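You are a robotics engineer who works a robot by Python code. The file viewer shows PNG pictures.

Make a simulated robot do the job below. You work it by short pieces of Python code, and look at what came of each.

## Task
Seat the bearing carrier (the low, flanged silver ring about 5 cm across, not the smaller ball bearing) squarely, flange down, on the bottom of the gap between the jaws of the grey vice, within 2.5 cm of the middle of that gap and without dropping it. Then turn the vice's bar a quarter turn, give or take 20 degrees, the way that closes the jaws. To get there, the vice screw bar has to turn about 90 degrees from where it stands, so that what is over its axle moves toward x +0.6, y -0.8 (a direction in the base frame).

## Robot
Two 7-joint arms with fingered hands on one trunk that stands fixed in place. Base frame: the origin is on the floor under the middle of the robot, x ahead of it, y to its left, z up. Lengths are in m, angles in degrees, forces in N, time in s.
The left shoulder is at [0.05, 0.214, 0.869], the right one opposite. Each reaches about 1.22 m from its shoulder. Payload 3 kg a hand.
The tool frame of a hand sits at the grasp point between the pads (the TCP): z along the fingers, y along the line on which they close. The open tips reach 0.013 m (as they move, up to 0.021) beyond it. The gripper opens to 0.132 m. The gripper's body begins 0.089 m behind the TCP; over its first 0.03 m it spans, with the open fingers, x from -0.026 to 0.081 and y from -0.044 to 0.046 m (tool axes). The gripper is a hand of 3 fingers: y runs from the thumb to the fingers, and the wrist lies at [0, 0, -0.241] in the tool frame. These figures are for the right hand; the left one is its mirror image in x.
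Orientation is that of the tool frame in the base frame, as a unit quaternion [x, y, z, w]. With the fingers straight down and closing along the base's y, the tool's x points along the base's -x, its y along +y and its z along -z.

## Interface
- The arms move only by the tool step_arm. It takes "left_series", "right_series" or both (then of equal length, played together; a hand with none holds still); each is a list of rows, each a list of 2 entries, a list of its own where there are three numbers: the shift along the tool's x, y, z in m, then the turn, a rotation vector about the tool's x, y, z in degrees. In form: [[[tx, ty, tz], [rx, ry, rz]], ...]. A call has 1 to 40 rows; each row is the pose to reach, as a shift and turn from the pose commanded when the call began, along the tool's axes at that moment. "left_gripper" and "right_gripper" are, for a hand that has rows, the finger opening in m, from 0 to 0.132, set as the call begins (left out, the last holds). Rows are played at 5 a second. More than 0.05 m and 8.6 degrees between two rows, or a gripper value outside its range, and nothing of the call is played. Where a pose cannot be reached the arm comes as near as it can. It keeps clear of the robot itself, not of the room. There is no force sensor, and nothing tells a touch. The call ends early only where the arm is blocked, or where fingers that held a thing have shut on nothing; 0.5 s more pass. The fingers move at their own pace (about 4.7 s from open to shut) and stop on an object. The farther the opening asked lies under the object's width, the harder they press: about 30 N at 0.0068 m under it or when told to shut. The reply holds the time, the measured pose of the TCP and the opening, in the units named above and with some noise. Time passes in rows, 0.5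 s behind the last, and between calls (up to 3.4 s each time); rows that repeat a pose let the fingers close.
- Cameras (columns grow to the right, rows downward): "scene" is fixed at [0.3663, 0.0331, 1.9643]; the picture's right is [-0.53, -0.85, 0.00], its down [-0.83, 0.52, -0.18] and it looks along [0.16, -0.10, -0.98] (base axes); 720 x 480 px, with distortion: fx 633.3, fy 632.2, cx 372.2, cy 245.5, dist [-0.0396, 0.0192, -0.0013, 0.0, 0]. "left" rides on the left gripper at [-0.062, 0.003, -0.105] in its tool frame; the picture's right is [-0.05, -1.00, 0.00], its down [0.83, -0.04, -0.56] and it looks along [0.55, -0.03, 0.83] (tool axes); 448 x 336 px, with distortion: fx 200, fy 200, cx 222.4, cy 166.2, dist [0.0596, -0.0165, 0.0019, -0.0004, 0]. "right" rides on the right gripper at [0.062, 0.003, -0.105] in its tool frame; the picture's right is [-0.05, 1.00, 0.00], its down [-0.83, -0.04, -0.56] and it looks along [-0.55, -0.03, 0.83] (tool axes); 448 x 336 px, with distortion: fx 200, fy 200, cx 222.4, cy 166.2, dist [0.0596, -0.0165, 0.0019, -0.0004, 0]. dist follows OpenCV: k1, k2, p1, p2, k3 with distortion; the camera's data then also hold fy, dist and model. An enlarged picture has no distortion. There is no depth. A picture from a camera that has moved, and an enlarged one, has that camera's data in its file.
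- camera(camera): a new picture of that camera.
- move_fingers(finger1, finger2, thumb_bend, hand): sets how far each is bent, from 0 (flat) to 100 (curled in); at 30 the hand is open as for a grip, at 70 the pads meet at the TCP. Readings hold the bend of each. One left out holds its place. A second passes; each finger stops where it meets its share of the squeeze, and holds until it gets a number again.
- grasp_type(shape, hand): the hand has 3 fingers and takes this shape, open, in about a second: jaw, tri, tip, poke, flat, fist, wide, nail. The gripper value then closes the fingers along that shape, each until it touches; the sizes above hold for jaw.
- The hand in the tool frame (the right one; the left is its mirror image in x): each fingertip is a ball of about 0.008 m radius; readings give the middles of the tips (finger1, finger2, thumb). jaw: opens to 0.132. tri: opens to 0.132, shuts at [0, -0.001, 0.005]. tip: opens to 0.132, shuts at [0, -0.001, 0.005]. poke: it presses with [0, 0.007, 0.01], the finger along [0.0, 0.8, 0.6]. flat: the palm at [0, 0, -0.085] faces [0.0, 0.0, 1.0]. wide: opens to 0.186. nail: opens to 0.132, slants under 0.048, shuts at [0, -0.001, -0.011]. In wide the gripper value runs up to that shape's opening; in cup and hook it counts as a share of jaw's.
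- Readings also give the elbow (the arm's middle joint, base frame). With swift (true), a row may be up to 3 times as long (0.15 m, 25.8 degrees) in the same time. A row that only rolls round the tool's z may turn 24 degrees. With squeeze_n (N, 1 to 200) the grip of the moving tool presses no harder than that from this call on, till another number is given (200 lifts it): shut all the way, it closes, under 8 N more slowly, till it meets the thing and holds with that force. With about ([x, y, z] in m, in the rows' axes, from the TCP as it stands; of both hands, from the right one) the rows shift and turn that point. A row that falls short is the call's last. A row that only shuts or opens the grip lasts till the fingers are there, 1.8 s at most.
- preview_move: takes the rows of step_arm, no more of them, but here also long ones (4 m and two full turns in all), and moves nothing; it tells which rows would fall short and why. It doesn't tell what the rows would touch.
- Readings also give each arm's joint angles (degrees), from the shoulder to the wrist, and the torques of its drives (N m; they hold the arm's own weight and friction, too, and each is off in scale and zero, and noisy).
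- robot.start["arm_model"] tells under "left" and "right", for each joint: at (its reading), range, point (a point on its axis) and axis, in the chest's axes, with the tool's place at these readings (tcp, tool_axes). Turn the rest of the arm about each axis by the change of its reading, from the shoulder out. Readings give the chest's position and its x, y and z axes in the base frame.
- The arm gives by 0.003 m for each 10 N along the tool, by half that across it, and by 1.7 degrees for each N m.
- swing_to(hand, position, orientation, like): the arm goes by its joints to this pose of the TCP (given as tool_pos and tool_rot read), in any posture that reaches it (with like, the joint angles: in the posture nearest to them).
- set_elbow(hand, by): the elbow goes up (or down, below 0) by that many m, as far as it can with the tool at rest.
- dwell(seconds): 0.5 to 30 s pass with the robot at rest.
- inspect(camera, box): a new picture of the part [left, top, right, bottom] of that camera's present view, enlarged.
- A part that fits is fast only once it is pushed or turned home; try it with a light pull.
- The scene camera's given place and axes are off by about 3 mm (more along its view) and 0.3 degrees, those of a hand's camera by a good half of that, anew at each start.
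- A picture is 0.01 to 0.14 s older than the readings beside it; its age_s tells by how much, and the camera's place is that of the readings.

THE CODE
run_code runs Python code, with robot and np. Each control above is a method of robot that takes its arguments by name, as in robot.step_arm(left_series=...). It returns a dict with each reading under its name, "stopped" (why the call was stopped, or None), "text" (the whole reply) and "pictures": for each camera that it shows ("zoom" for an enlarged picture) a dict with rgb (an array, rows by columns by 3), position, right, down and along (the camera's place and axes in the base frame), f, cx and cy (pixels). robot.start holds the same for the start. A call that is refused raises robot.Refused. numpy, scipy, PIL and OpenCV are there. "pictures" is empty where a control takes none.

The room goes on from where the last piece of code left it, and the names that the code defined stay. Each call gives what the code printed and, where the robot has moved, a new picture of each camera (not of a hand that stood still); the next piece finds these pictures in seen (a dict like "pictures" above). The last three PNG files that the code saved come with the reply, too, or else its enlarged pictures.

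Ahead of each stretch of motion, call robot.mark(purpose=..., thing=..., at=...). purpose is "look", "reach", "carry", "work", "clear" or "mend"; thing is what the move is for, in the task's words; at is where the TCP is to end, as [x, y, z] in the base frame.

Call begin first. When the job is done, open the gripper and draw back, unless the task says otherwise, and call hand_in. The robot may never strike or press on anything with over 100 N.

Request:
begin()

```text
The code runs in /workdir/runs/start0.
time: 0.0
left_tool_pos: [0.4326, 0.0501, 1.2001]
left_tool_rot: [0.111, 0.994, 0.0, 0.0]
left_finger_gap: 0.1319
left_shape: jaw
left_bend: [30.0, 30.0, 30.0]
left_fingertips: [[-0.0118, 0.0737, 0.0051], [0.0122, 0.0731, 0.0048], [-0.0004, -0.0743, 0.0046]]
left_joint angles: [-21.7, 1.5, -0.9, 18.0, 1.8, 34.5, 99.4]
left_joint torques: [-0.98, -9.21, -0.29, -4.06, -0.02, -0.02, -0.11]
left_elbow: [0.2005, 0.1415, 1.4982]
right_tool_pos: [0.4545, -0.2788, 1.1662]
right_tool_rot: [0.111, 0.994, 0.0, 0.0]
right_finger_gap: 0.132
right_shape: jaw
right_bend: [30.0, 30.0, 30.0]
right_fingertips: [[0.0118, 0.0745, 0.0048], [-0.0121, 0.0732, 0.0056], [-0.0002, -0.0748, 0.003]]
right_joint angles: [8.9, 0.8, 0.1, 20.5, -0.3, 31.9, -86.2]
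right_joint torques: [-1.2, -13.86, -1.0, -3.53, -0.06, 0.06, 0.02]
right_elbow: [0.2076, -0.2399, 1.4927]
chest position: [-0.0, 0.0003, 0.9534]
chest axes: [[1.0, 0.0, 0.0], [0.0, 1.0, 0.0], [0.0, 0.0, 1.0]]
at 0 s; pictures: scene, right, left
```

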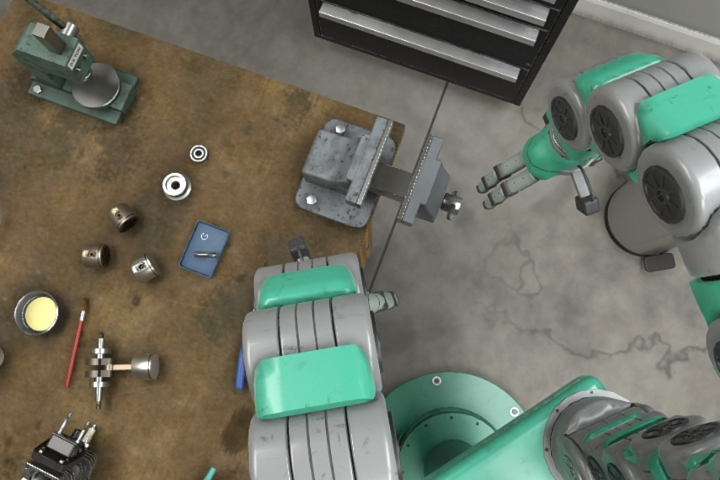

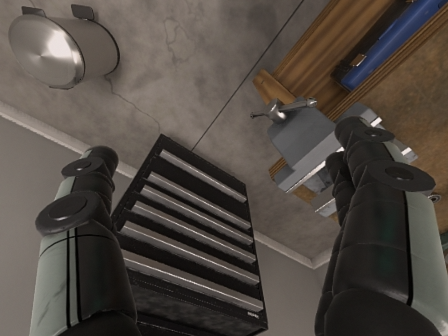

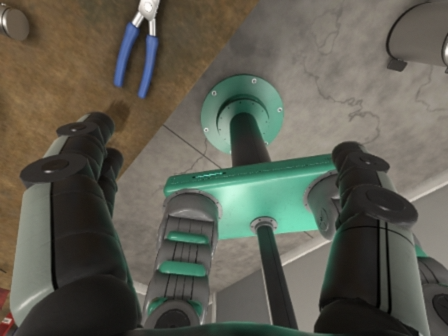

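```python
import json
from PIL import Image
print(robot.start.keys())
for k,p in robot.start['pictures'].items():
    print(k,{a:b for a,b in p.items() if a!='rgb'})
print(robot.start['arm_model'])
r=robot.inspect(camera='scene',box=[290,100,480,240]); z1=r['pictures']['zoom']; print({a:b for a,b in z1.items() if a!='rgb'}, z1['rgb'].shape)
r=robot.inspect(camera='scene',box=[140,135,240,215]); z2=r['pictures']['zoom']
r=robot.inspect(camera='right',box=[230,70,380,220]); z3=r['pictures']['zoom']
```

```text
dict_keys(['stopped', 'text', 'time', 'left_tool_pos', 'left_tool_rot', 'left_finger_gap', 'left_shape', 'left_bend', 'left_fingertips', 'left_joint angles', 'left_joint torques', 'left_elbow', 'right_tool_pos', 'right_tool_rot', 'right_finger_gap', 'right_shape', 'right_bend', 'right_fingertips', 'right_joint angles', 'right_joint torques', 'right_elbow', 'chest position', 'chest axes', 'pictures', 'arm_model'])
scene {'position': array([0.3663, 0.0331, 1.9643]), 'right': array([-0.5284, -0.849 ,  0.    ]), 'down': array([-0.8345,  0.5193, -0.1844]), 'along': array([ 0.1565, -0.0974, -0.9829]), 'f': 633.3, 'cx': 372.2, 'cy': 245.5, 'fy': 632.2, 'dist': array([-0.0396,  0.0192, -0.0013,  0.    ,  0.    ]), 'model': 'radial', 'age_s': 0.118}
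right {'position': array([ 0.3946, -0.2622,  1.2724]), 'right': array([ 0.2708,  0.9626, -0.0012]), 'down': array([ 0.8006, -0.2245,  0.5556]), 'along': array([ 0.5344, -0.1514, -0.8315]), 'f': 200.0, 'cx': 222.4, 'cy': 166.2, 'fy': 200.0, 'dist': array([ 0.0596, -0.0165,  0.0019, -0.0004,  0.    ]), 'model': 'radial', 'age_s': 0.085}
left {'position': array([0.4943, 0.0384, 1.3069]), 'right': array([-1.704e-01, -9.854e-01, -3.000e-04]), 'down': array([-0.8198,  0.1415,  0.555 ]), 'along': array([-0.5468,  0.0949, -0.8318]), 'f': 200.0, 'cx': 222.4, 'cy': 166.2, 'fy': 200.0, 'dist': array([ 0.0596, -0.0165,  0.0019, -0.0004,  0.    ]), 'model': 'radial', 'age_s': 0.115}
{'left': {'at': [-21.66, 1.48, -0.86, 18.02, 1.76, 34.49, 99.41], 'range': [[-141.0, 141.0], [-24.0, 37.0], [-36.0, 36.0], [-17.0, 37.0], [-164.0, 164.0], [-39.0, 39.0], [-172.0, 172.0]], 'point': [[0.05, 0.2137, -0.085], [0.0554, 0.2116, 0.1514], [0.0659, 0.2062, 0.3025], [0.2012, 0.1443, 0.5451], [0.2694, 0.1164, 0.5628], [0.4335, 0.0495, 0.4884], [0.4335, 0.0495, 0.4284]], 'axis': [[0.0, 0.0, 1.0], [1.1073, 2.7882, 0.0], [-1.8532, 0.736, 0.1546], [1.4844, 3.7124, 0.1199], [-0.9003, 0.3675, -0.2332], [1.1337, 2.7775, 0.0004], [0.0, -0.0001, 1.0]], 'slides': [False, False, False, False, False, False, False], 'tcp': [0.4335, 0.0495, 0.2471], 'tool_axes': [[-0.9752, 0.2214, 0.0], [0.2214, 0.9752, 0.0001], [0.0, 0.0001, -1.0]]}, 'right': {'at': [8.93, 0.76, 0.14, 20.49, -0.28, 31.92, -86.17], 'range': [[-141.0, 141.0], [-24.0, 37.0], [-36.0, 36.0], [-17.0, 37.0], [-164.0, 164.0], [-39.0, 39.0], [-172.0, 172.0]], 'point': [[0.05, -0.2138, -0.085], [0.053, -0.2142, 0.1515], [0.0589, -0.2153, 0.3029], [0.209, -0.2401, 0.5372], [0.2834, -0.2518, 0.5448], [0.4545, -0.2788, 0.4537], [0.4546, -0.2788, 0.3937]], 'axis':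 [[0.0, 0.0, -1.0], [0.4656, 2.9637, 0.0], [1.9742, -0.3101, -0.0792], [0.6215, 3.9514, 0.0193], [0.9828, -0.1551, 0.1006], [0.4676, 2.9633, -0.0001], [0.0003, -0.0001, -1.0]], 'slides': [False, False, False, False, False, False, False], 'tcp': [0.4546, -0.2789, 0.2123], 'tool_axes': [[-0.9752, 0.2215, -0.0004], [0.2215, 0.9752, 0.0], [0.0003, -0.0001, -1.0]]}}
{'position': array([0.3663, 0.0331, 1.9643]), 'right': array([-0.5284, -0.849 ,  0.    ]), 'down': array([-0.8345,  0.5193, -0.1844]), 'along': array([ 0.1565, -0.0974, -0.9829]), 'f': 2172.1, 'cx': 315.8, 'cy': 500.9, 'age_s': 0.118} (482, 720, 3)
at 0 s; pictures: 002_zoom.png, 003_zoom.png, 004_zoom.png
```

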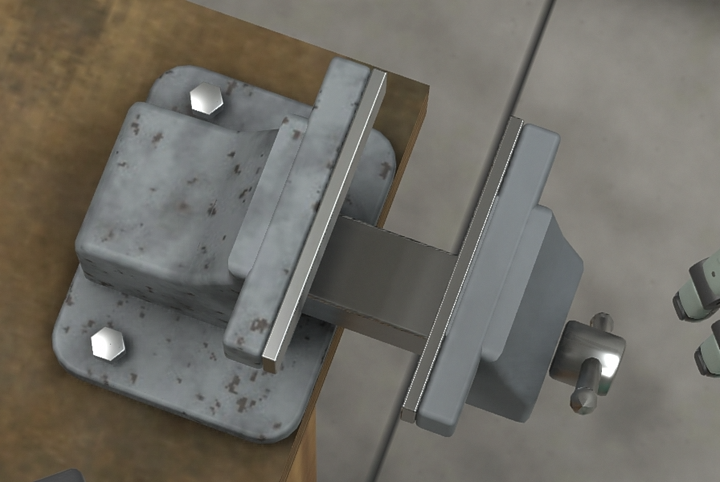

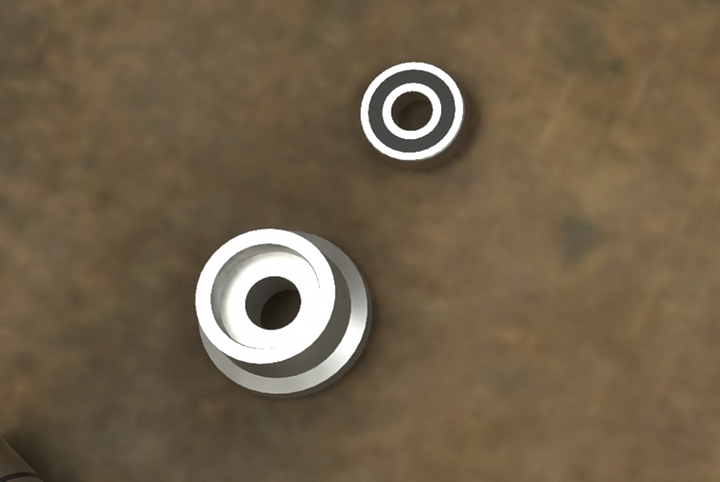

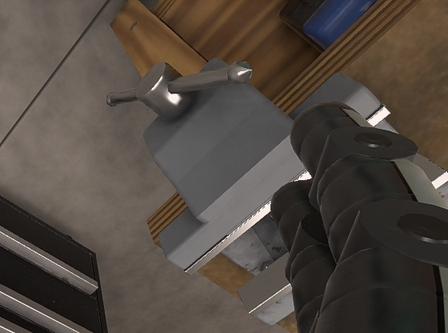

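```python
import cv2
from scipy.spatial.transform import Rotation as R
np.set_printoptions(precision=4,suppress=True)
def ray(p,u,v):
    if p.get('dist') is not None:
        K=np.array([[p['f'],0,p['cx']],[0,p.get('fy',p['f']),p['cy']],[0,0,1.]])
        x,y=cv2.undistortPointsIter(np.array([[[u,v]]],float),K,np.array(p['dist'],float),None,None,(3,100,1e-9))[0,0]
    else:
        x,y=(u-p['cx'])/p['f'],(v-p['cy'])/p.get('fy',p['f'])
    d=x*np.array(p['right'])+y*np.array(p['down'])+np.array(p['along'])
    return np.array(p['position']),d/np.linalg.norm(d)
def proj(p,X):
    X=np.atleast_2d(np.array(X,float))-np.array(p['position'])
    M=np.linalg.inv(np.array([p['right'],p['down'],p['along']]).T)
    C=X@M.T
    K=np.array([[p['f'],0,p['cx']],[0,p.get('fy',p['f']),p['cy']],[0,0,1.]])
    d=np.array(p['dist'],float) if p.get('dist') is not None else np.zeros(5)
    return cv2.projectPoints(C,np.zeros(3),np.zeros(3),K,d)[0].reshape(-1,2)
def onz(p,u,v,z):
    o,d=ray(p,u,v); return o+d*(z-o[2])/d[2]
def tri(*obs):
    A=np.zeros((3,3));b=np.zeros(3);rs=[]
    for p,u,v in obs:
        o,d=ray(p,u,v);M=np.eye(3)-np.outer(d,d);A+=M;b+=M@o;rs.append((o,M))
    X=np.linalg.solve(A,b)
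    return X,np.array([np.linalg.norm(M@(X-o)) for o,M in rs])
def save(p,name,s=1):
    im=Image.fromarray(p['rgb'] if isinstance(p,dict) else p)
    if s!=1: im=im.resize((int(im.width*s),int(im.height*s)),Image.LANCZOS)
    im.save(name)
S0=robot.start['pictures']
zs=robot.inspect(camera='scene',box=[400,165,490,235])['pictures']['zoom']
zr=robot.inspect(camera='right',box=[240,80,330,150])['pictures']['zoom']
zr2=robot.inspect(camera='right',box=[255,140,365,225])['pictures']['zoom']
save(zs,'a.png');save(zr,'b.png',2);save(zr2,'c.png',2)
```

```text
at 0 s; pictures: a.png, b.png, c.png
```

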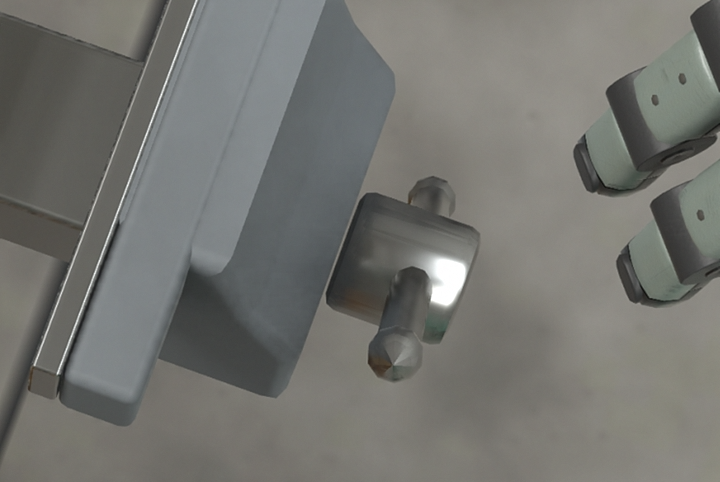

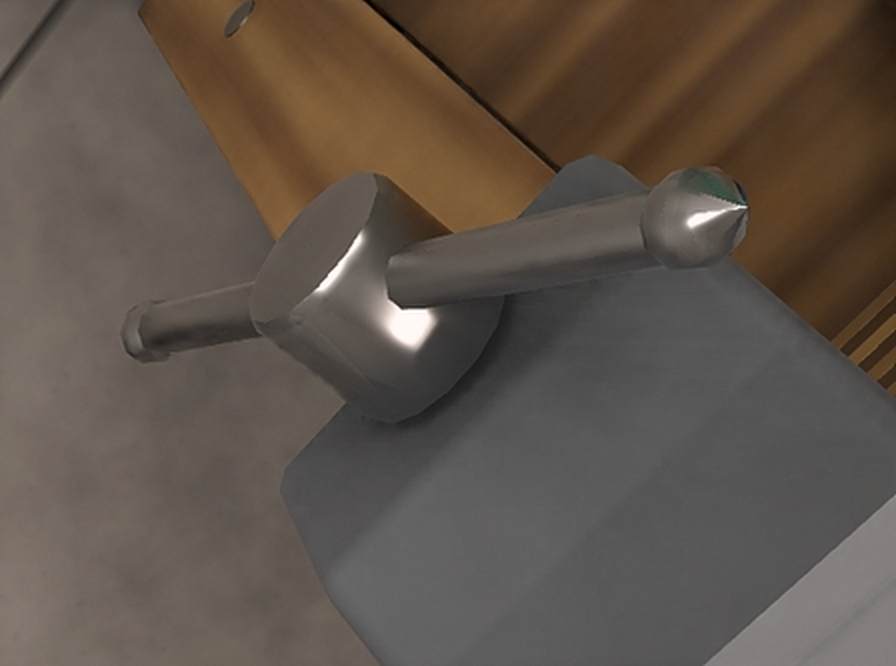

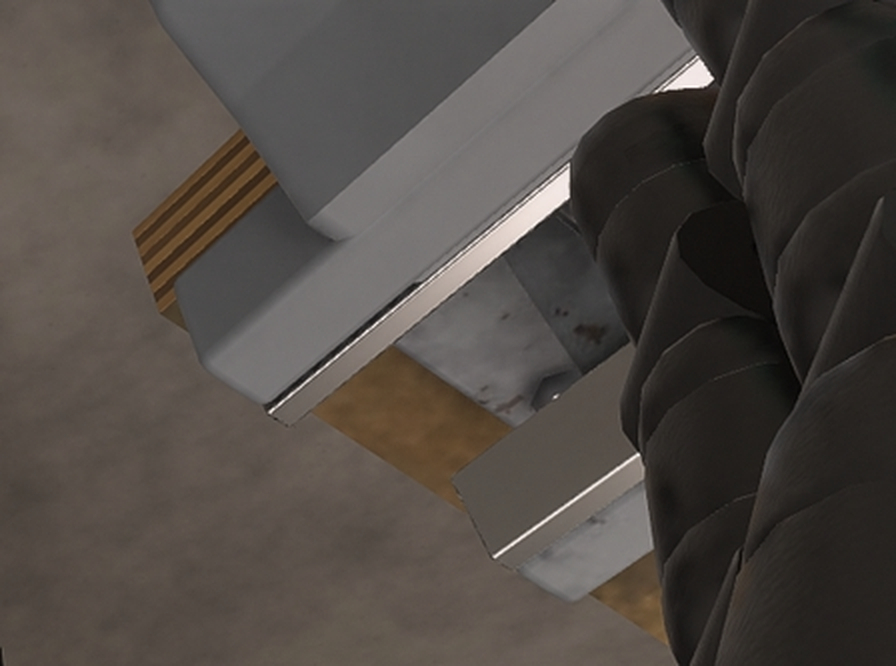

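```python
top,e=tri((zs,395,354),(zr,695/2,217/2));print('top ball',top,e)
bot,e=tri((zs,432,199),(zr,151/2,331/2));print('bot ball',bot,e)
print((top+bot)/2,np.linalg.norm(top-bot),(top-bot)/np.linalg.norm(top-bot))
print('fixed jaw far corner top inner',tri((z1,386,73),(zr2,495/2,557/2)))
print('fixed jaw far corner bottom inner',tri((z1,385,94),(zr2,453/2,480/2)))
print('moving jaw far corner top inner',tri((z1,512,117),(zr2,289/2,426/2)))
print('bench corner',tri((z1,430,86),(zr2,160/2,312/2)))
zj=robot.inspect(camera='scene',box=[340,140,440,230])['pictures']['zoom']
zl=robot.inspect(camera='left',box=[0,0,200,150])['pictures']['zoom']
zp=robot.inspect(camera='scene',box=[110,320,270,420])['pictures']['zoom']
save(zj,'a.png',1.5);save(zl,'b.png',2);save(zp,'c.png')
```

```text
top ball [ 0.4897 -0.1821  1.035 ] [0.0004 0.0004]
bot ball [ 0.5356 -0.2421  0.9045] [0.0005 0.0005]
[ 0.5127 -0.2121  0.9697] 0.15080141923137783 [-0.3049  0.3978  0.8653]
fixed jaw far corner top inner (array([ 0.6601, -0.1864,  1.0481]), array([0.0004, 0.0004]))
fixed jaw far corner bottom inner (array([ 0.6593, -0.1865,  1.026 ]), array([0.0002, 0.0002]))
moving jaw far corner top inner (array([ 0.6131, -0.2229,  1.0484]), array([0.0003, 0.0003]))
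bench corner (array([ 0.6825, -0.2315,  0.9236]), array([0.0004, 0.0004]))
at 0 s; pictures: a.png, b.png, c.png
```

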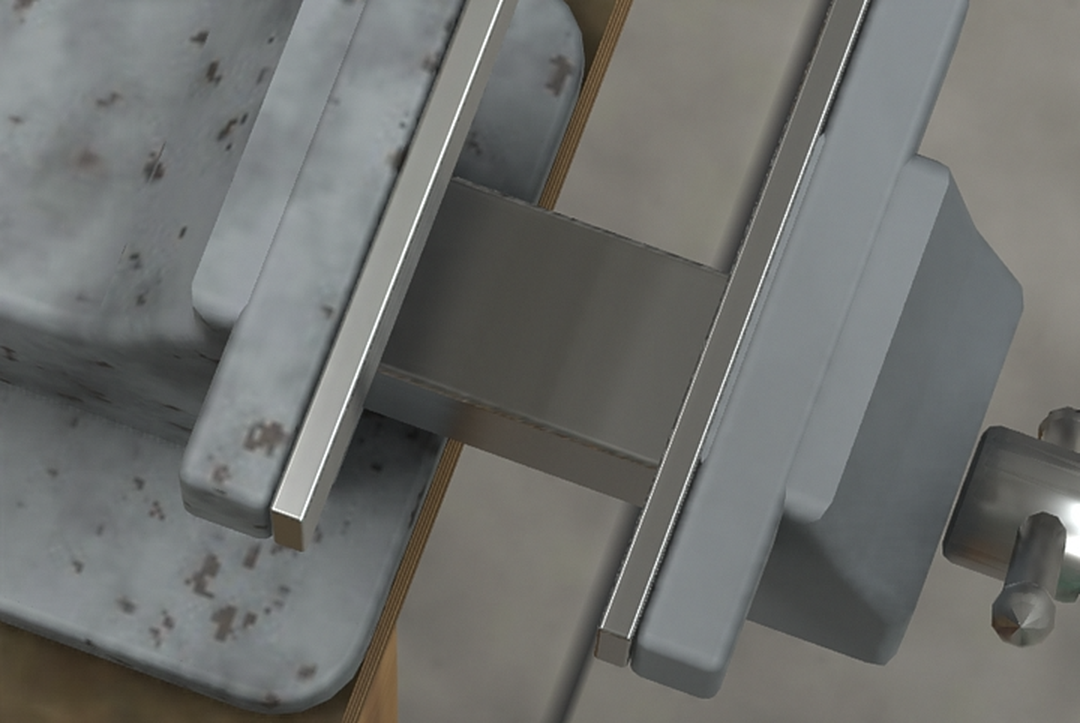

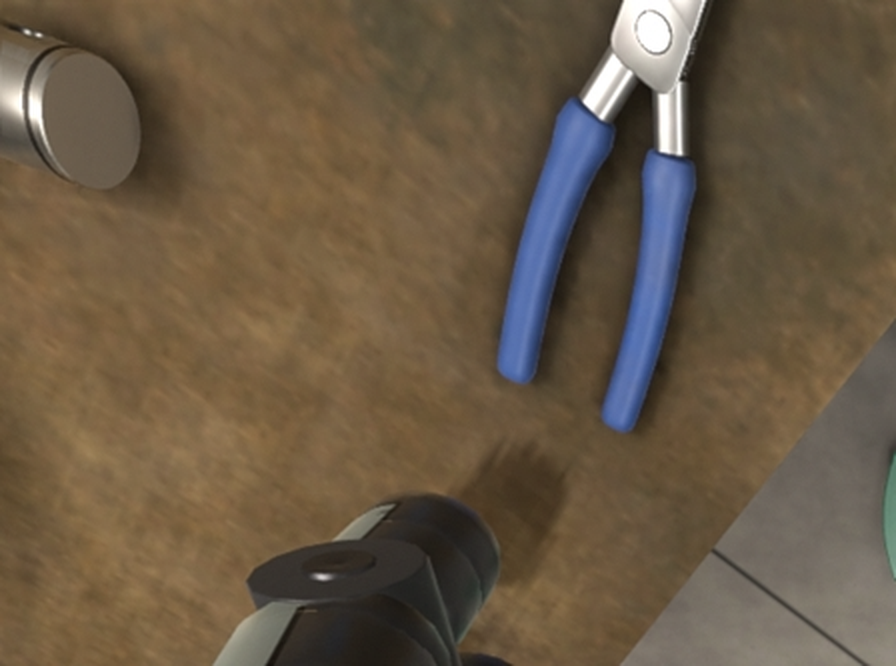

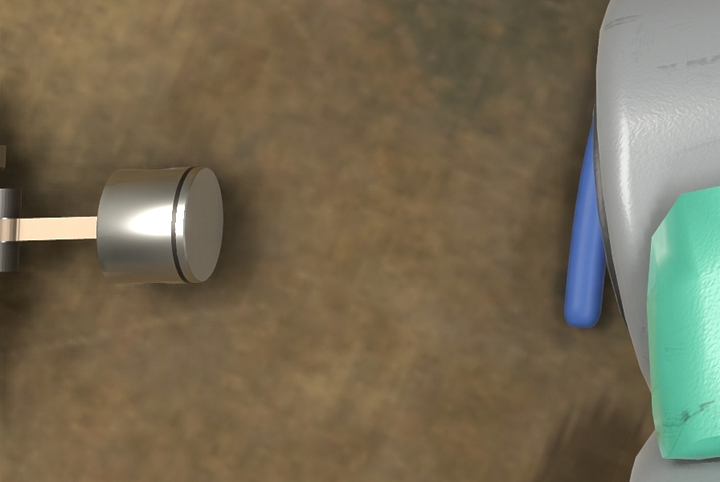

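```python
print('plier tip',tri((zl,517/2,368/2),(zp,582,314)))
print('piston face',tri((zl,91/2,118/2),(zp,203,224)))
zt=1.048
F1=onz(z1,386,73,zt);F2=onz(zj,303/1.5,517/1.5,zt);M1=onz(z1,512,117,zt);M2=onz(zj,600/1.5,629/1.5,zt)
print(F1,F2,M1,M2)
ej=(F1-F2+M1-M2);ej/=np.linalg.norm(ej);ea=np.array([-ej[1],ej[0],0]);print('ej',ej,'ea',ea,np.degrees(np.arctan2(ea[1],ea[0])))
G=(F1+F2+M1+M2)/4;print('G',G,'len',np.linalg.norm(F1-F2),np.linalg.norm(M1-M2),'gap',(F1-M1)@ea,(F2-M2)@ea)
def vf(X): 
    X=np.array(X);return np.array([(X-G)@ea,(X-G)@ej,X[2]])
print(vf(top),vf(bot))
for z in [0.97,0.98,0.99,1.0,1.01]:
    print(z,[vf(onz(zj,u/1.5,v/1.5,z))[:2] for u,v in [(455,177),(727,274),(382,370),(660,467)]])
# carrier
for z in [0.924,0.93,0.945,0.95,0.955]:
    a=onz(z2,195,298,z);b=onz(z2,336,294,z);c=onz(z2,265.5,296,z)
    a2=onz(z2,199,315,z);b2=onz(z2,372,315,z);c2=onz(z2,285,313,z)
    print(z,'top',c,np.linalg.norm(a-b),'flange',c2,np.linalg.norm(a2-b2))
zc=robot.inspect(camera='scene',box=[152,168,202,204])['pictures']['zoom'];save(zc,'a.png',1.5)
```

```text
plier tip (array([0.448 , 0.2344, 0.9234]), array([0.0001, 0.0001]))
piston face (array([0.5472, 0.3316, 0.9379]), array([0.0009, 0.0009]))
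[ 0.6604 -0.1868  1.048 ] [ 0.5745 -0.0759  1.048 ] [ 0.6134 -0.2233  1.048 ] [ 0.5273 -0.1114  1.048 ]
ej [ 0.6109 -0.7917  0.    ] ea [0.7917 0.6109 0.    ] 37.65685128882312
G [ 0.5939 -0.1493  1.048 ] len 0.14021488188338568 0.14115391538844962 gap 0.05950356801337405 0.05901435111105013
[-0.1026 -0.0377  1.035 ] [-0.1028  0.0378  0.9045]
0.97 [array([0.034, 0.026]), array([-0.025,  0.026]), array([ 0.0337, -0.0175]), array([-0.026 , -0.0169])]
0.98 [array([0.033 , 0.0229]), array([-0.0254,  0.0229]), array([ 0.0327, -0.0201]), array([-0.0265, -0.0195])]
0.99 [array([0.0319, 0.0198]), array([-0.0259,  0.0198]), array([ 0.0316, -0.0228]), array([-0.0269, -0.0222])]
1.0 [array([0.0309, 0.0167]), array([-0.0263,  0.0167]), array([ 0.0306, -0.0255]), array([-0.0273, -0.0249])]
1.01 [array([0.0299, 0.0135]), array([-0.0268,  0.0136]), array([ 0.0296, -0.0282]), array([-0.0277, -0.0276])]
0.924 top [0.8014 0.1608 0.924 ] 0.040078533815099245 flange [0.794  0.1585 0.924 ] 0.04918976333760229
0.93 top [0.7988 0.1601 0.93  ] 0.03984737818413646 flange [0.7915 0.1578 0.93  ] 0.0489060580794791
0.945 top [0.7926 0.1582 0.945 ] 0.039269489106729435 flange [0.7854 0.156  0.945 ] 0.048196794934171054
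0.95 top [0.7905 0.1576 0.95  ] 0.03907685941426048 flange [0.7833 0.1554 0.95  ] 0.047960373885734896
0.955 top [0.7884 0.157  0.955 ] 0.038884229721791515 flange [0.7813 0.1548 0.955 ] 0.04772395283729896
at 0 s; pictures: a.png
```

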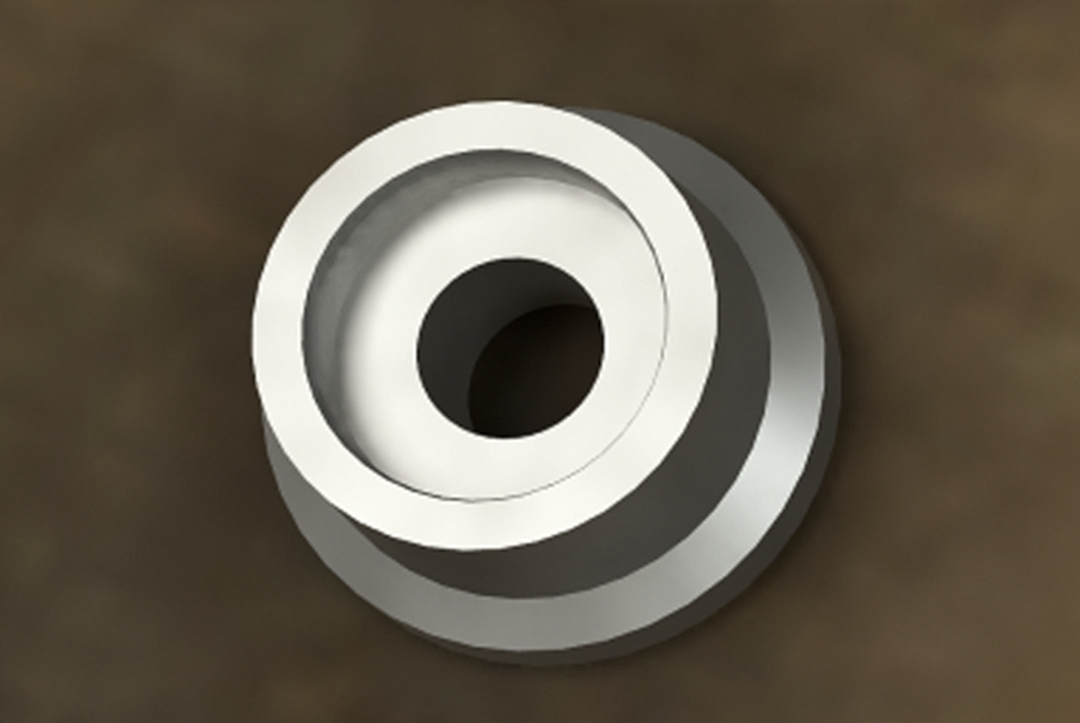

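```python
from scipy.optimize import least_squares
topp=np.array([(252,340),(717,310),(497,101),(470,550),(300,200),(660,163),(670,455),(305,480)])/1.5
flt=np.array([(825,360),(528,651),(750,558),(400,622),(290,510),(700,158),(790,250)])/1.5
flb=np.array([(841,380),(545,666),(770,568),(660,643)])/1.5
cyb=np.array([(771,360),(530,599),(700,530),(420,571)])/1.5
ZB=0.922
def res(q):
    x,y,h,hf,r,rf=q;o=[]
    for P,z,rr in [(topp,h,r),(flt,hf,rf),(flb,0,rf),(cyb,hf,r)]:
        for u,v in P:o.append(np.linalg.norm(onz(zc,u,v,ZB+z)[:2]-[x,y])-rr)
    return o
s=least_squares(res,[0.79,0.157,0.022,0.004,0.02,0.024]);print(s.x,np.abs(s.fun).max())
print('bearing',onz(z2,412,110,0.931))
def pose(r,h): return np.array(r[h+'_tool_pos']),R.from_quat(r[h+'_tool_rot'])
def down(yang):
    a=np.radians(yang);y=np.array([np.cos(a),np.sin(a),0]);z=np.array([0,0,-1.]);return R.from_matrix(np.array([np.cross(y,z),y,z]).T)
cmd={h:pose(robot.start,h) for h in ['left','right']}
def rel(h,poses):
    p0,R0=cmd[h];return [[R0.inv().apply(np.array(p)-p0).tolist(),(R0.inv()*Q).as_rotvec(degrees=True).tolist()] for p,Q in poses]
C=np.array([s.x[0],s.x[1],ZB])
for ya in [90,110,127.66]:
    P=[(C+[0,0,0.1],down(ya)),(C+[0,0,0.025],down(ya)),(C+[0,0,0.19],down(ya)),(G+[0,0,0.06],down(127.66)),(G+[0,0,-0.04],down(127.66))]
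    print(robot.preview_move(left_series=rel('left',P))['text'])
```

```text
[0.7929 0.1585 0.0219 0.0054 0.0194 0.0237] 0.000553552088239713
bearing [0.8247 0.0981 0.931 ]
left hand would fall short: row 1, 3, 4 (row 1: joint 6 at its end (1 is at the shoulder); short by 0.01 m and 0.0 degrees; another posture of the arm reaches the last pose)
left fingertips at the last pose, as now bent (base frame): [[0.559, -0.084, 1.004], [0.54, -0.099, 1.004], [0.64, -0.209, 1.005]]
left hand would fall short: row 1, 3, 4 (row 1: joint 6 at its end (1 is at the shoulder); short by 0.01 m and 1.0 degrees; another posture of the arm reaches the last pose)
left fingertips at the last pose, as now bent (base frame): [[0.559, -0.084, 1.004], [0.54, -0.099, 1.004], [0.64, -0.209, 1.005]]
left hand would fall short: row 1, 3, 4 (row 1: joint 6 at its end (1 is at the shoulder); short by 0.01 m and 1.0 degrees; another posture of the arm reaches the last pose)
left fingertips at the last pose, as now bent (base frame): [[0.559, -0.084, 1.004], [0.54, -0.099, 1.004], [0.64, -0.209, 1.005]]
at 0 s; pictures: scene
```

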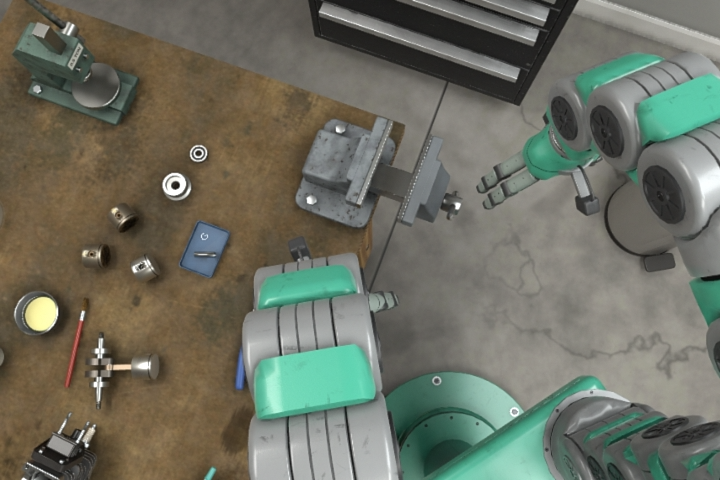

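```python
def pv(h,P):
    t=robot.preview_move(**{h+'_series':rel(h,P)})['text'];return t.split('\n')[0]
for nm,XY in [('C',C),('mid',(C+G)/2),('G',G)]:
    for z in [0.945,0.98,1.0,1.04,1.07,1.09,1.11]:
        print(nm,z,pv('left',[(np.array([XY[0],XY[1],z]),down(127.66))])[:170])
for nm,XY in [('C',C),('G',G)]:
    for z in [0.945,1.0,1.11]:
        print('R',nm,z,pv('right',[(np.array([XY[0],XY[1],z]),down(127.66))])[:200])
```

```text
C 0.945 every row is in reach
C 0.98 every row is in reach
C 1.0 every row is in reach
C 1.04 left hand would fall short: row 1 (row 1: joint 6 at its end (1 is at the shoulder); short by 0.027 m and 3.0 degrees; no clear posture reaches the last pose from here; i
C 1.07 left hand would fall short: row 1 (row 1: joint 6 at its end (1 is at the shoulder); short by 0.058 m and 7.0 degrees; no clear posture reaches the last pose from here; i
C 1.09 left hand would fall short: row 1 (row 1: joint 6 at its end (1 is at the shoulder); short by 0.079 m and 10.0 degrees; no clear posture reaches the last pose from here; 
C 1.11 left hand would fall short: row 1 (row 1: joint 6 at its end (1 is at the shoulder); short by 0.1 m and 13.0 degrees; no clear posture reaches the last pose from here; it
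mid 0.945 every row is in reach
mid 0.98 every row is in reach
mid 1.0 every row is in reach
mid 1.04 every row is in reach
mid 1.07 every row is in reach
mid 1.09 every row is in reach
mid 1.11 every row is in reach
G 0.945 every row is in reach
G 0.98 every row is in reach
G 1.0 every row is in reach
G 1.04 every row is in reach
G 1.07 every row is in reach
G 1.09 every row is in reach
G 1.11 every row is in reach
R C 0.945 right hand would fall short: row 1 (row 1: the arm would meet the other arm; short by 0.1 m and 8.0 degrees; no clear posture reaches the last pose from here; it does with the tool turned by [9.0, -12
R C 1.0 right hand would fall short: row 1 (row 1: the arm would meet the other arm; short by 0.125 m and 11.0 degrees; no clear posture reaches the last pose from here; it does with the tool turned by [30.0,
R C 1.11 right hand would fall short: row 1 (row 1: joint 6 at its end (1 is at the shoulder); short by 0.198 m and 18.0 degrees; no clear posture reaches the last pose from here; it does with the tool turned 
R G 0.945 every row is in reach
R G 1.0 every row is in reach
R G 1.11 every row is in reach
at 0 s; pictures: scene
```

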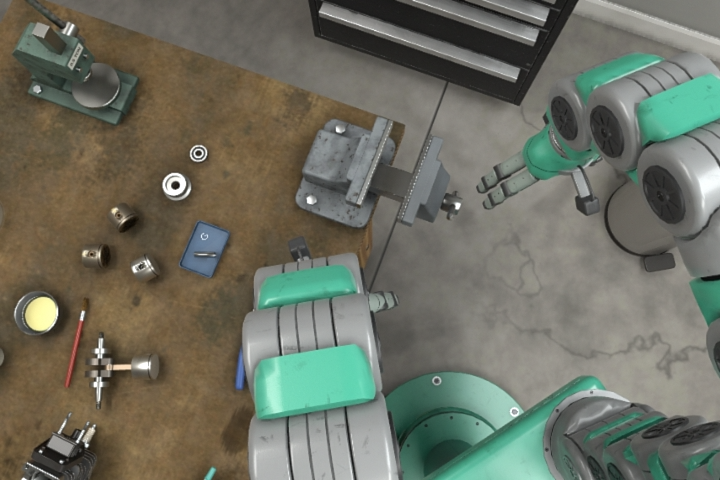

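```python
H=(top+bot)/2; ez=np.array([0,0,1.])
def bdir(ph):a=np.radians(ph);return np.cos(a)*ez+np.sin(a)*ej
def tdir(ph):a=np.radians(ph);return np.cos(a)*ej-np.sin(a)*ez
def barpose(ph,al,rad=0.052,back=0,sg=-1):
    a=np.radians(al);z=np.cos(a)*ea-np.sin(a)*bdir(ph);y=sg*tdir(ph)
    return H+rad*bdir(ph)-back*z,R.from_matrix(np.array([np.cross(y,z),y,z]).T)
for sg in [-1,1]:
  for al in [0,15,30,45,60,90]:
    P=[barpose(-30,al,back=0.06,sg=sg)]+[barpose(ph,al,sg=sg) for ph in range(-30,66,15)]+[barpose(60,al,back=0.07,sg=sg)]
    print(sg,al,pv('right',P)[:300])
```

```text
-1 0 right hand would fall short: row 1, 2, 3, 4, 5, 6, 7, 8, 9 (row 1: joint 4 at its end (1 is at the shoulder); short by 0.086 m and 61.0 degrees; no clear posture reaches the last pose from here; it does with the tool turned by [-5.0, 6.0, 13.0] degrees about the base axes)
-1 15 right hand would fall short: row 1, 2, 3, 4, 5, 6, 7 (row 1: joint 4 at its end (1 is at the shoulder); short by 0.071 m and 49.0 degrees; another posture of the arm reaches the last pose)
-1 30 right hand would fall short: row 1, 2, 3, 4, 5 (row 1: joint 4 at its end (1 is at the shoulder); short by 0.055 m and 35.0 degrees; another posture of the arm reaches the last pose)
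-1 45 right hand would fall short: row 1, 2, 3 (row 1: joint 4 at its end (1 is at the shoulder); short by 0.036 m and 20.0 degrees; another posture of the arm reaches the last pose)
-1 60 right hand would fall short: row 1, 2 (row 1: joint 4 at its end (1 is at the shoulder); short by 0.011 m and 5.0 degrees; another posture of the arm reaches the last pose)
-1 90 right hand would fall short: row 8, 9 (row 8: joint 6 at its end (1 is at the shoulder); short by 0.012 m and 13.0 degrees; no clear posture reaches the last pose from here; it does with the tool turned by [-24.0, -18.0, 0.0] degrees about the base axes)
1 0 right hand would fall short: row 1, 2, 3, 4, 5, 6, 7, 8, 9 (row 1: joint 4 at its end (1 is at the shoulder); short by 0.034 m and 27.0 degrees; no clear posture reaches the last pose from here; it does with the tool turned by [8.0, -10.0, 8.0] degrees about the base axes)
1 15 right hand would fall short: row 1, 2, 3, 4, 5, 6 (row 1: joint 4 at its end (1 is at the shoulder); short by 0.039 m and 32.0 degrees; another posture of the arm reaches the last pose)
1 30 right hand would fall short: row 1, 2, 3, 4, 5 (row 1: joint 4 at its end (1 is at the shoulder); short by 0.037 m and 32.0 degrees; another posture of the arm reaches the last pose)
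1 45 right hand would fall short: row 1, 2, 3, 4 (row 1: joint 4 at its end (1 is at the shoulder); short by 0.031 m and 28.0 degrees; another posture of the arm reaches the last pose)
1 60 right hand would fall short: row 1, 2, 3 (row 1: joint 4 at its end (1 is at the shoulder); short by 0.015 m and 13.0 degrees; another posture of the arm reaches the last pose)
1 90 right hand would fall short: row 8, 9 (row 8: joint 6 at its end (1 is at the shoulder); short by 0.011 m and 14.0 degrees; no clear posture reaches the last pose from here; it does with the tool turned by [9.0, -12.0, -26.0] degrees about the base axes)
at 0 s; pictures: scene
```

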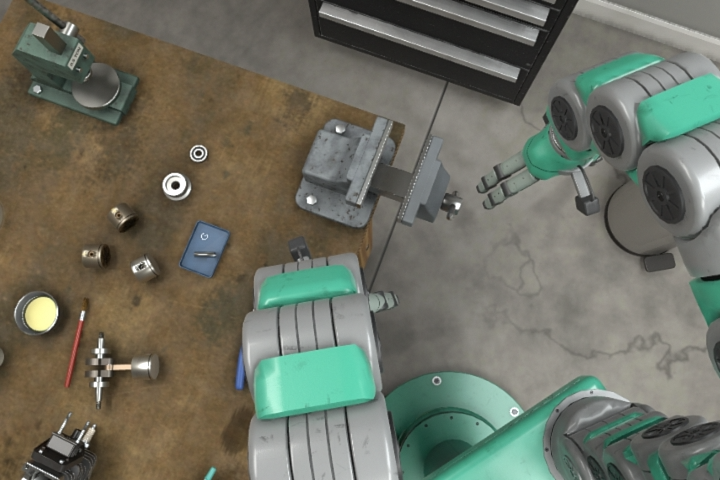

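```python
from scipy.spatial.transform import Slerp
from math import comb
for h in ['left','right']:
    m=robot.start['arm_model'][h]
    cmd[h]=((np.array(m['tcp'])+[0,0,0.9534]+np.array(robot.start[h+'_tool_pos']))/2,R.from_quat(robot.start[h+'_tool_rot']))
def ease(n):
    t=np.arange(1,n+1)/n;return 0.5-0.5*np.cos(np.pi*t)
def bez(h,pts,Q,n,start=None):
    p0,R0=start or cmd[h];P=[p0]+[np.array(p,float) for p in pts];k=len(P)-1
    ts=np.linspace(0,1,400);B=sum(comb(k,i)*((1-ts)**(k-i)*ts**i)[:,None]*P[i] for i in range(k+1))
    L=np.r_[0,np.cumsum(np.linalg.norm(np.diff(B,axis=0),axis=1))];L=L/max(L[-1],1e-9)
    sl=Slerp([0,1],R.concatenate([R0,Q]))
    return [(np.array([np.interp(s,L,B[:,j]) for j in range(3)]),sl(min(s,1))) for s in ease(n)]
log=[]
def show(r,h):
    p,Q=pose(r,h)
    print('t',r['time'],'stopped',r['stopped'],'\n pos',p,'err',p-cmd[h][0],'roterr',(Q*cmd[h][1].inv()).as_rotvec(degrees=True))
    for k in ['finger_gap','bend','fingertips','joint angles','joint torques']:print(' ',k,r[h+'_'+k])
def go(h,P,grip=None,**kw):
    a={h+'_series':rel(h,P)}
    if grip is not None:a[h+'_gripper']=grip
    r=robot.step_arm(**a,**kw);log.append(r)
    cmd[h]=P[-1]
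    show(r,h)
    if r['stopped']:print(r['text'])
    return r
QV=down(127.66)
P=bez('left',[[0.72,0.14,1.11],[C[0],C[1],0.99]],QV,15)
t=pv('left',P);print(t)
if t.startswith('every'):
    robot.mark(purpose='reach',thing='bearing carrier',at=[C[0],C[1],0.948])
    r=go('left',P,grip=0.062)
```

```text
every row is in reach
t 3.4 stopped None 
 pos [0.7932 0.1586 0.9894] err [ 0.0003  0.0001 -0.0006] roterr [ 0.0345  0.2538 -0.1018]
  finger_gap 0.0617
  bend [51.0, 51.0, 51.0]
  fingertips [[-0.0117, 0.0393, 0.0055], [0.0124, 0.0387, 0.005], [-0.0001, -0.0396, 0.0043]]
  joint angles [-8.0, 21.9, 2.3, 0.7, -2.1, 37.2, 130.7]
  joint torques [-1.54, -22.09, -1.06, -6.24, -0.07, 0.17, -0.06]
at 3 s; pictures: scene, left
```

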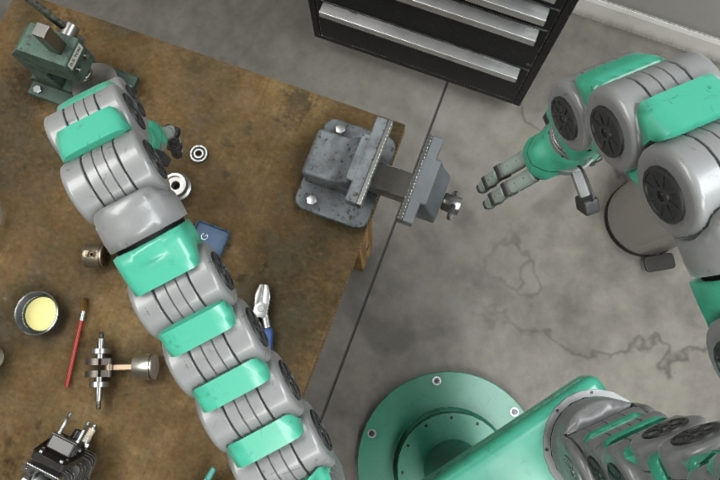

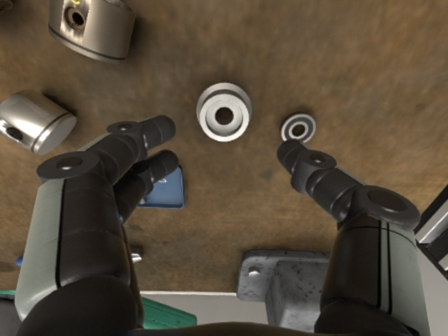

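```python
zl1=robot.inspect(camera='left',box=[180,76,268,146])['pictures']['zoom'];save(zl1,'a.png',2)
zl2=robot.inspect(camera='left',box=[260,100,340,165])['pictures']['zoom'];save(zl2,'b.png',2)
```

```text
at 3 s; pictures: a.png, b.png
```

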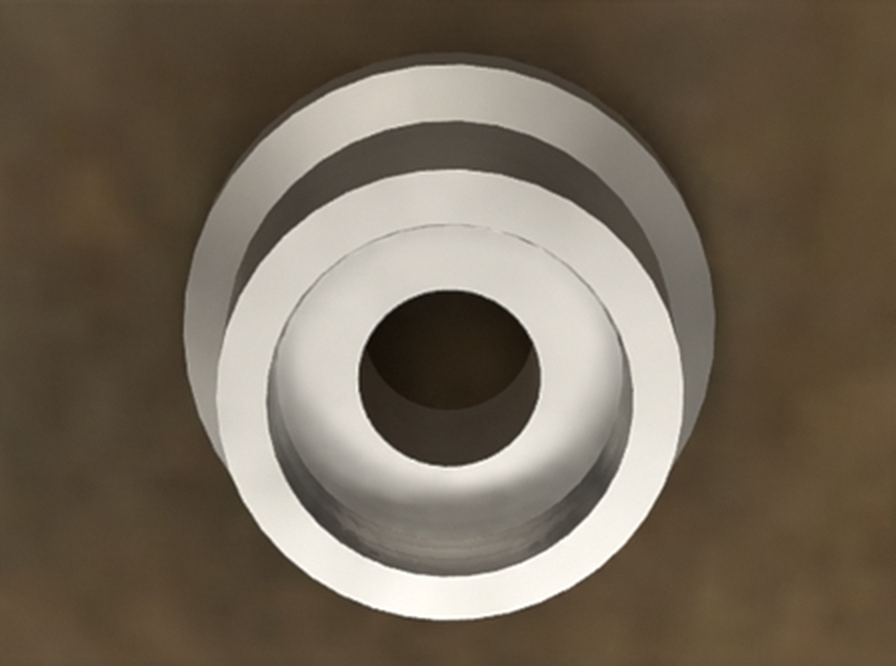

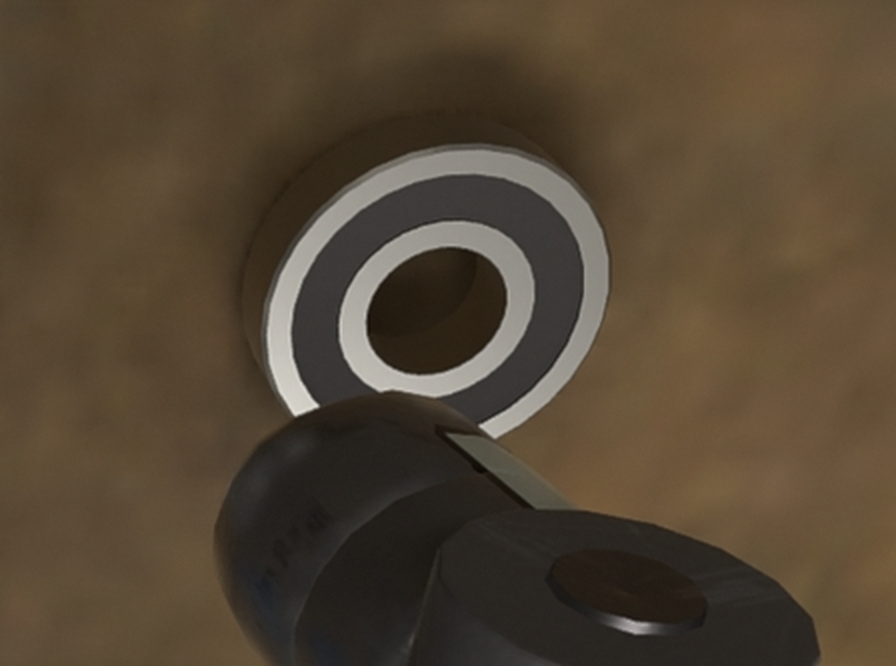

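```python
t2=np.array([(217,400),(683,400),(450,169),(450,620),(290,232),(612,232),(290,560),(610,561)])/2
f2=np.array([(184,320),(715,320),(450,65),(262,143),(640,143)])/2
b2=np.array([(450,51)])/2
c2=np.array([(450,121),(300,176),(600,176)])/2
def res2(q):
    x,y,zb,h,hf,r,rf,dx,dy=q;o=[]
    for pic,sets,d in [(zc,[topp,flt,flb,cyb],np.array([dx,dy])),(zl1,[t2,f2,b2,c2],np.zeros(2))]:
      for Pp,z,rr in zip(sets,[h,hf,0,hf],[r,rf,rf,r]):
        for u,v in Pp:o.append(np.linalg.norm(onz(pic,u,v,zb+z)[:2]-[x,y]-d)-rr)
    return o+[dx*0.03,dy*0.03]
s=least_squares(res2,[0.79,0.157,0.922,0.022,0.004,0.02,0.024,0,0]);print(s.x,np.abs(s.fun).max())
print('bearing',tri((z2,412,110),(zl2,437/2,310/2)))
```

```text
[ 0.798   0.1592  0.9194  0.0218  0.0054  0.0195  0.0238 -0.0041 -0.0004] 0.0006023301646503679
bearing (array([0.8285, 0.0979, 0.9245]), array([0.001, 0.001]))
at 3 s; pictures: none, as the robot has not moved
```

```python
def overlay(p,name,curves,s=2):
    im=cv2.resize(p['rgb'],None,fx=s,fy=s,interpolation=cv2.INTER_CUBIC)
    im=(255*(im/255.)**0.7).astype(np.uint8)
    for c in curves:
        uv=(proj(p,c)+0.5)*s-0.5
        if len(uv)==1: cv2.circle(im,tuple(int(round(a)) for a in uv[0]),3,(255,0,0),-1)
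        else: cv2.polylines(im,[np.round(uv*16).astype(np.int32)],False,(255,40,40),1,cv2.LINE_AA,4)
    Image.fromarray(im).save(name)
def circ(c,r,n=(0,0,1)):
    n=np.array(n,float);n/=np.linalg.norm(n);a=np.cross(n,[0.3,0.5,0.1]);a/=np.linalg.norm(a);b=np.cross(n,a);t=np.linspace(0,2*np.pi,50)[:,None]
    return np.array(c)+r*(np.cos(t)*a+np.sin(t)*b)
def ball(p,c,r):return circ(c,r,np.array(c)-p['position'])
rr=robot.inspect(camera='left',box=[110,70,340,220]);zz=rr['pictures']['zoom']
p_,Q_=pose(rr,'left') if 'left_tool_pos' in rr else pose(r,'left')
print(p_,Q_.inv().apply(zz['position']-p_))
tips=p_+Q_.apply([[-0.012,0.039,0.005],[0.012,0.039,0.005],[0,-0.0397,0.004]])
overlay(zz,'a.png',[ball(zz,t,0.008) for t in tips],3)
```

```text
[0.7932 0.1586 0.9894] [-0.0615  0.002  -0.1058]
at 3 s; pictures: a.png
```

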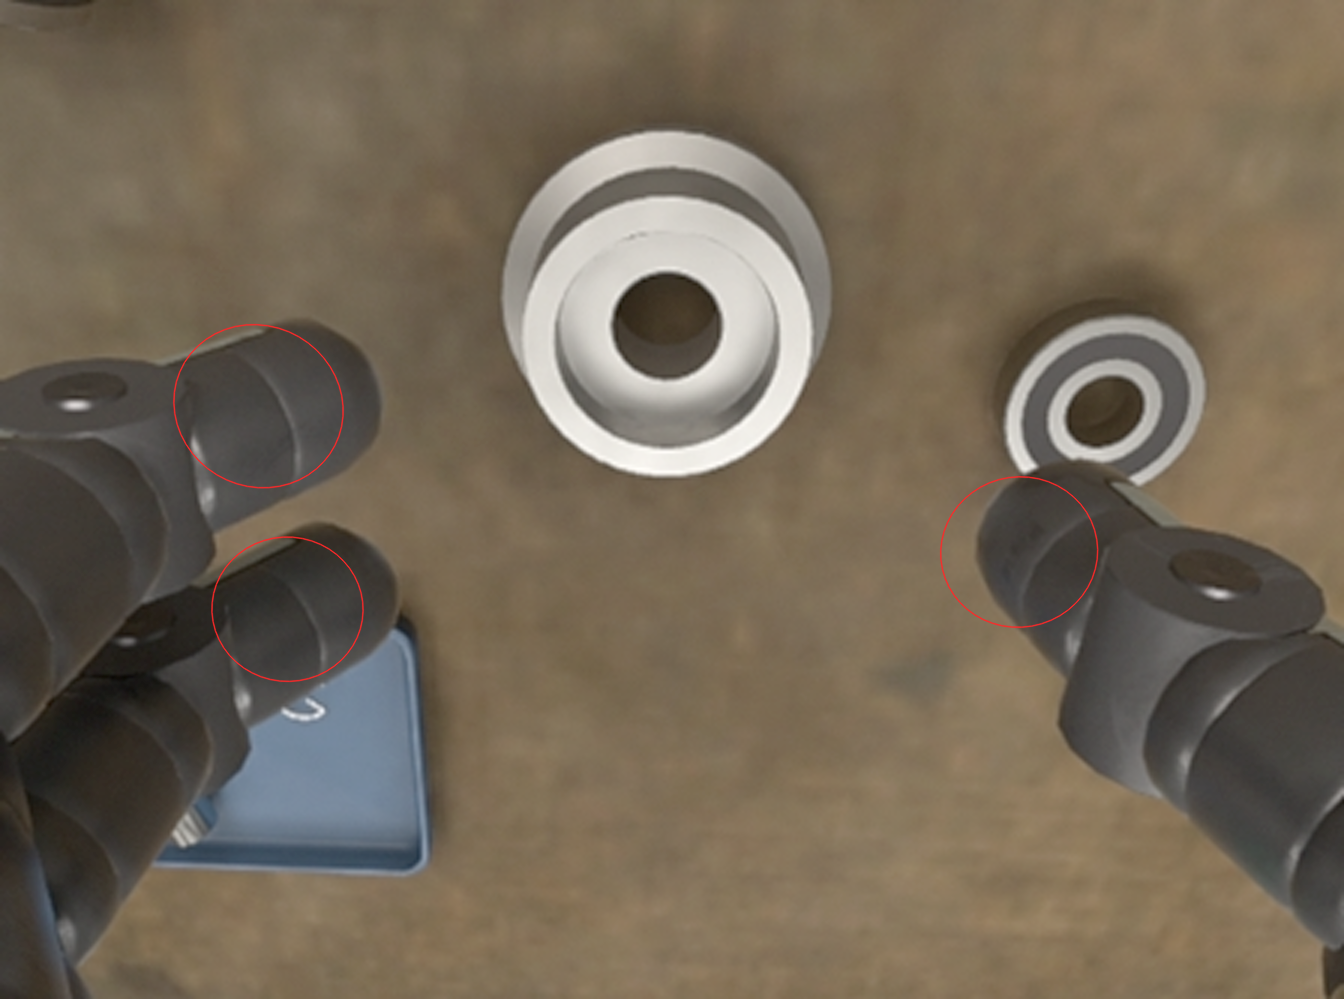

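```python
mount={}
for h in ['left','right']:
    p_,Q_=pose(robot.start,h);pc=S0[h]
    mount[h]=[Q_.inv().apply(pc['position']-p_),Q_.inv().apply(np.array([pc['right'],pc['down'],pc['along']]))]
    print(h,mount[h])
p_,Q_=pose(r,'left');pc=r['pictures'].get('left')
if pc: print(Q_.inv().apply(pc['position']-p_),Q_.inv().apply(np.array([pc['right'],pc['down'],pc['along']])))
print(rr.keys(), rr['text'][:300])
ps=[];ax=[]
for i in range(6):
    q=robot.camera(camera='left');pc=q['pictures']['left'];ps.append(pc['position']);ax.append(pc['along'])
print(np.array(ps),np.array(ax),q.keys())
za=robot.inspect(camera='left',box=[120,105,210,185])['pictures']['zoom']
zb=robot.inspect(camera='left',box=[255,120,335,185])['pictures']['zoom']
overlay(za,'a.png',[],2);overlay(zb,'b.png',[],2);overlay(S0['left'],'c.png',[],3)
```

```text
left [array([-0.0628,  0.0022, -0.1068]), array([[-0.0512, -0.9987,  0.0003],
       [ 0.8308, -0.0428, -0.555 ],
       [ 0.5543, -0.0281,  0.8318]])]
right [array([ 0.0621,  0.003 , -0.1062]), array([[-0.0518,  0.9986,  0.0012],
       [-0.8304, -0.0424, -0.5556],
       [-0.5546, -0.0298,  0.8315]])]
dict_keys(['stopped', 'text', '1.98 times; it has an f, cx and cy of its own', 'pictures']) 1.98 times; it has an f, cx and cy of its own
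[[0.8412 0.1976 1.095 ]
 [0.8412 0.1976 1.095 ]
 [0.8412 0.1976 1.095 ]
 [0.8412 0.1976 1.095 ]
 [0.8412 0.1976 1.095 ]
 [0.8412 0.1976 1.095 ]] [[-0.4232 -0.3595 -0.8317]
 [-0.4232 -0.3595 -0.8317]
 [-0.4232 -0.3595 -0.8317]
 [-0.4232 -0.3595 -0.8317]
 [-0.4232 -0.3595 -0.8317]
 [-0.4232 -0.3595 -0.8317]] dict_keys(['stopped', 'text', 'taken', 'pictures'])
at 3 s; pictures: a.png, b.png, c.png
```

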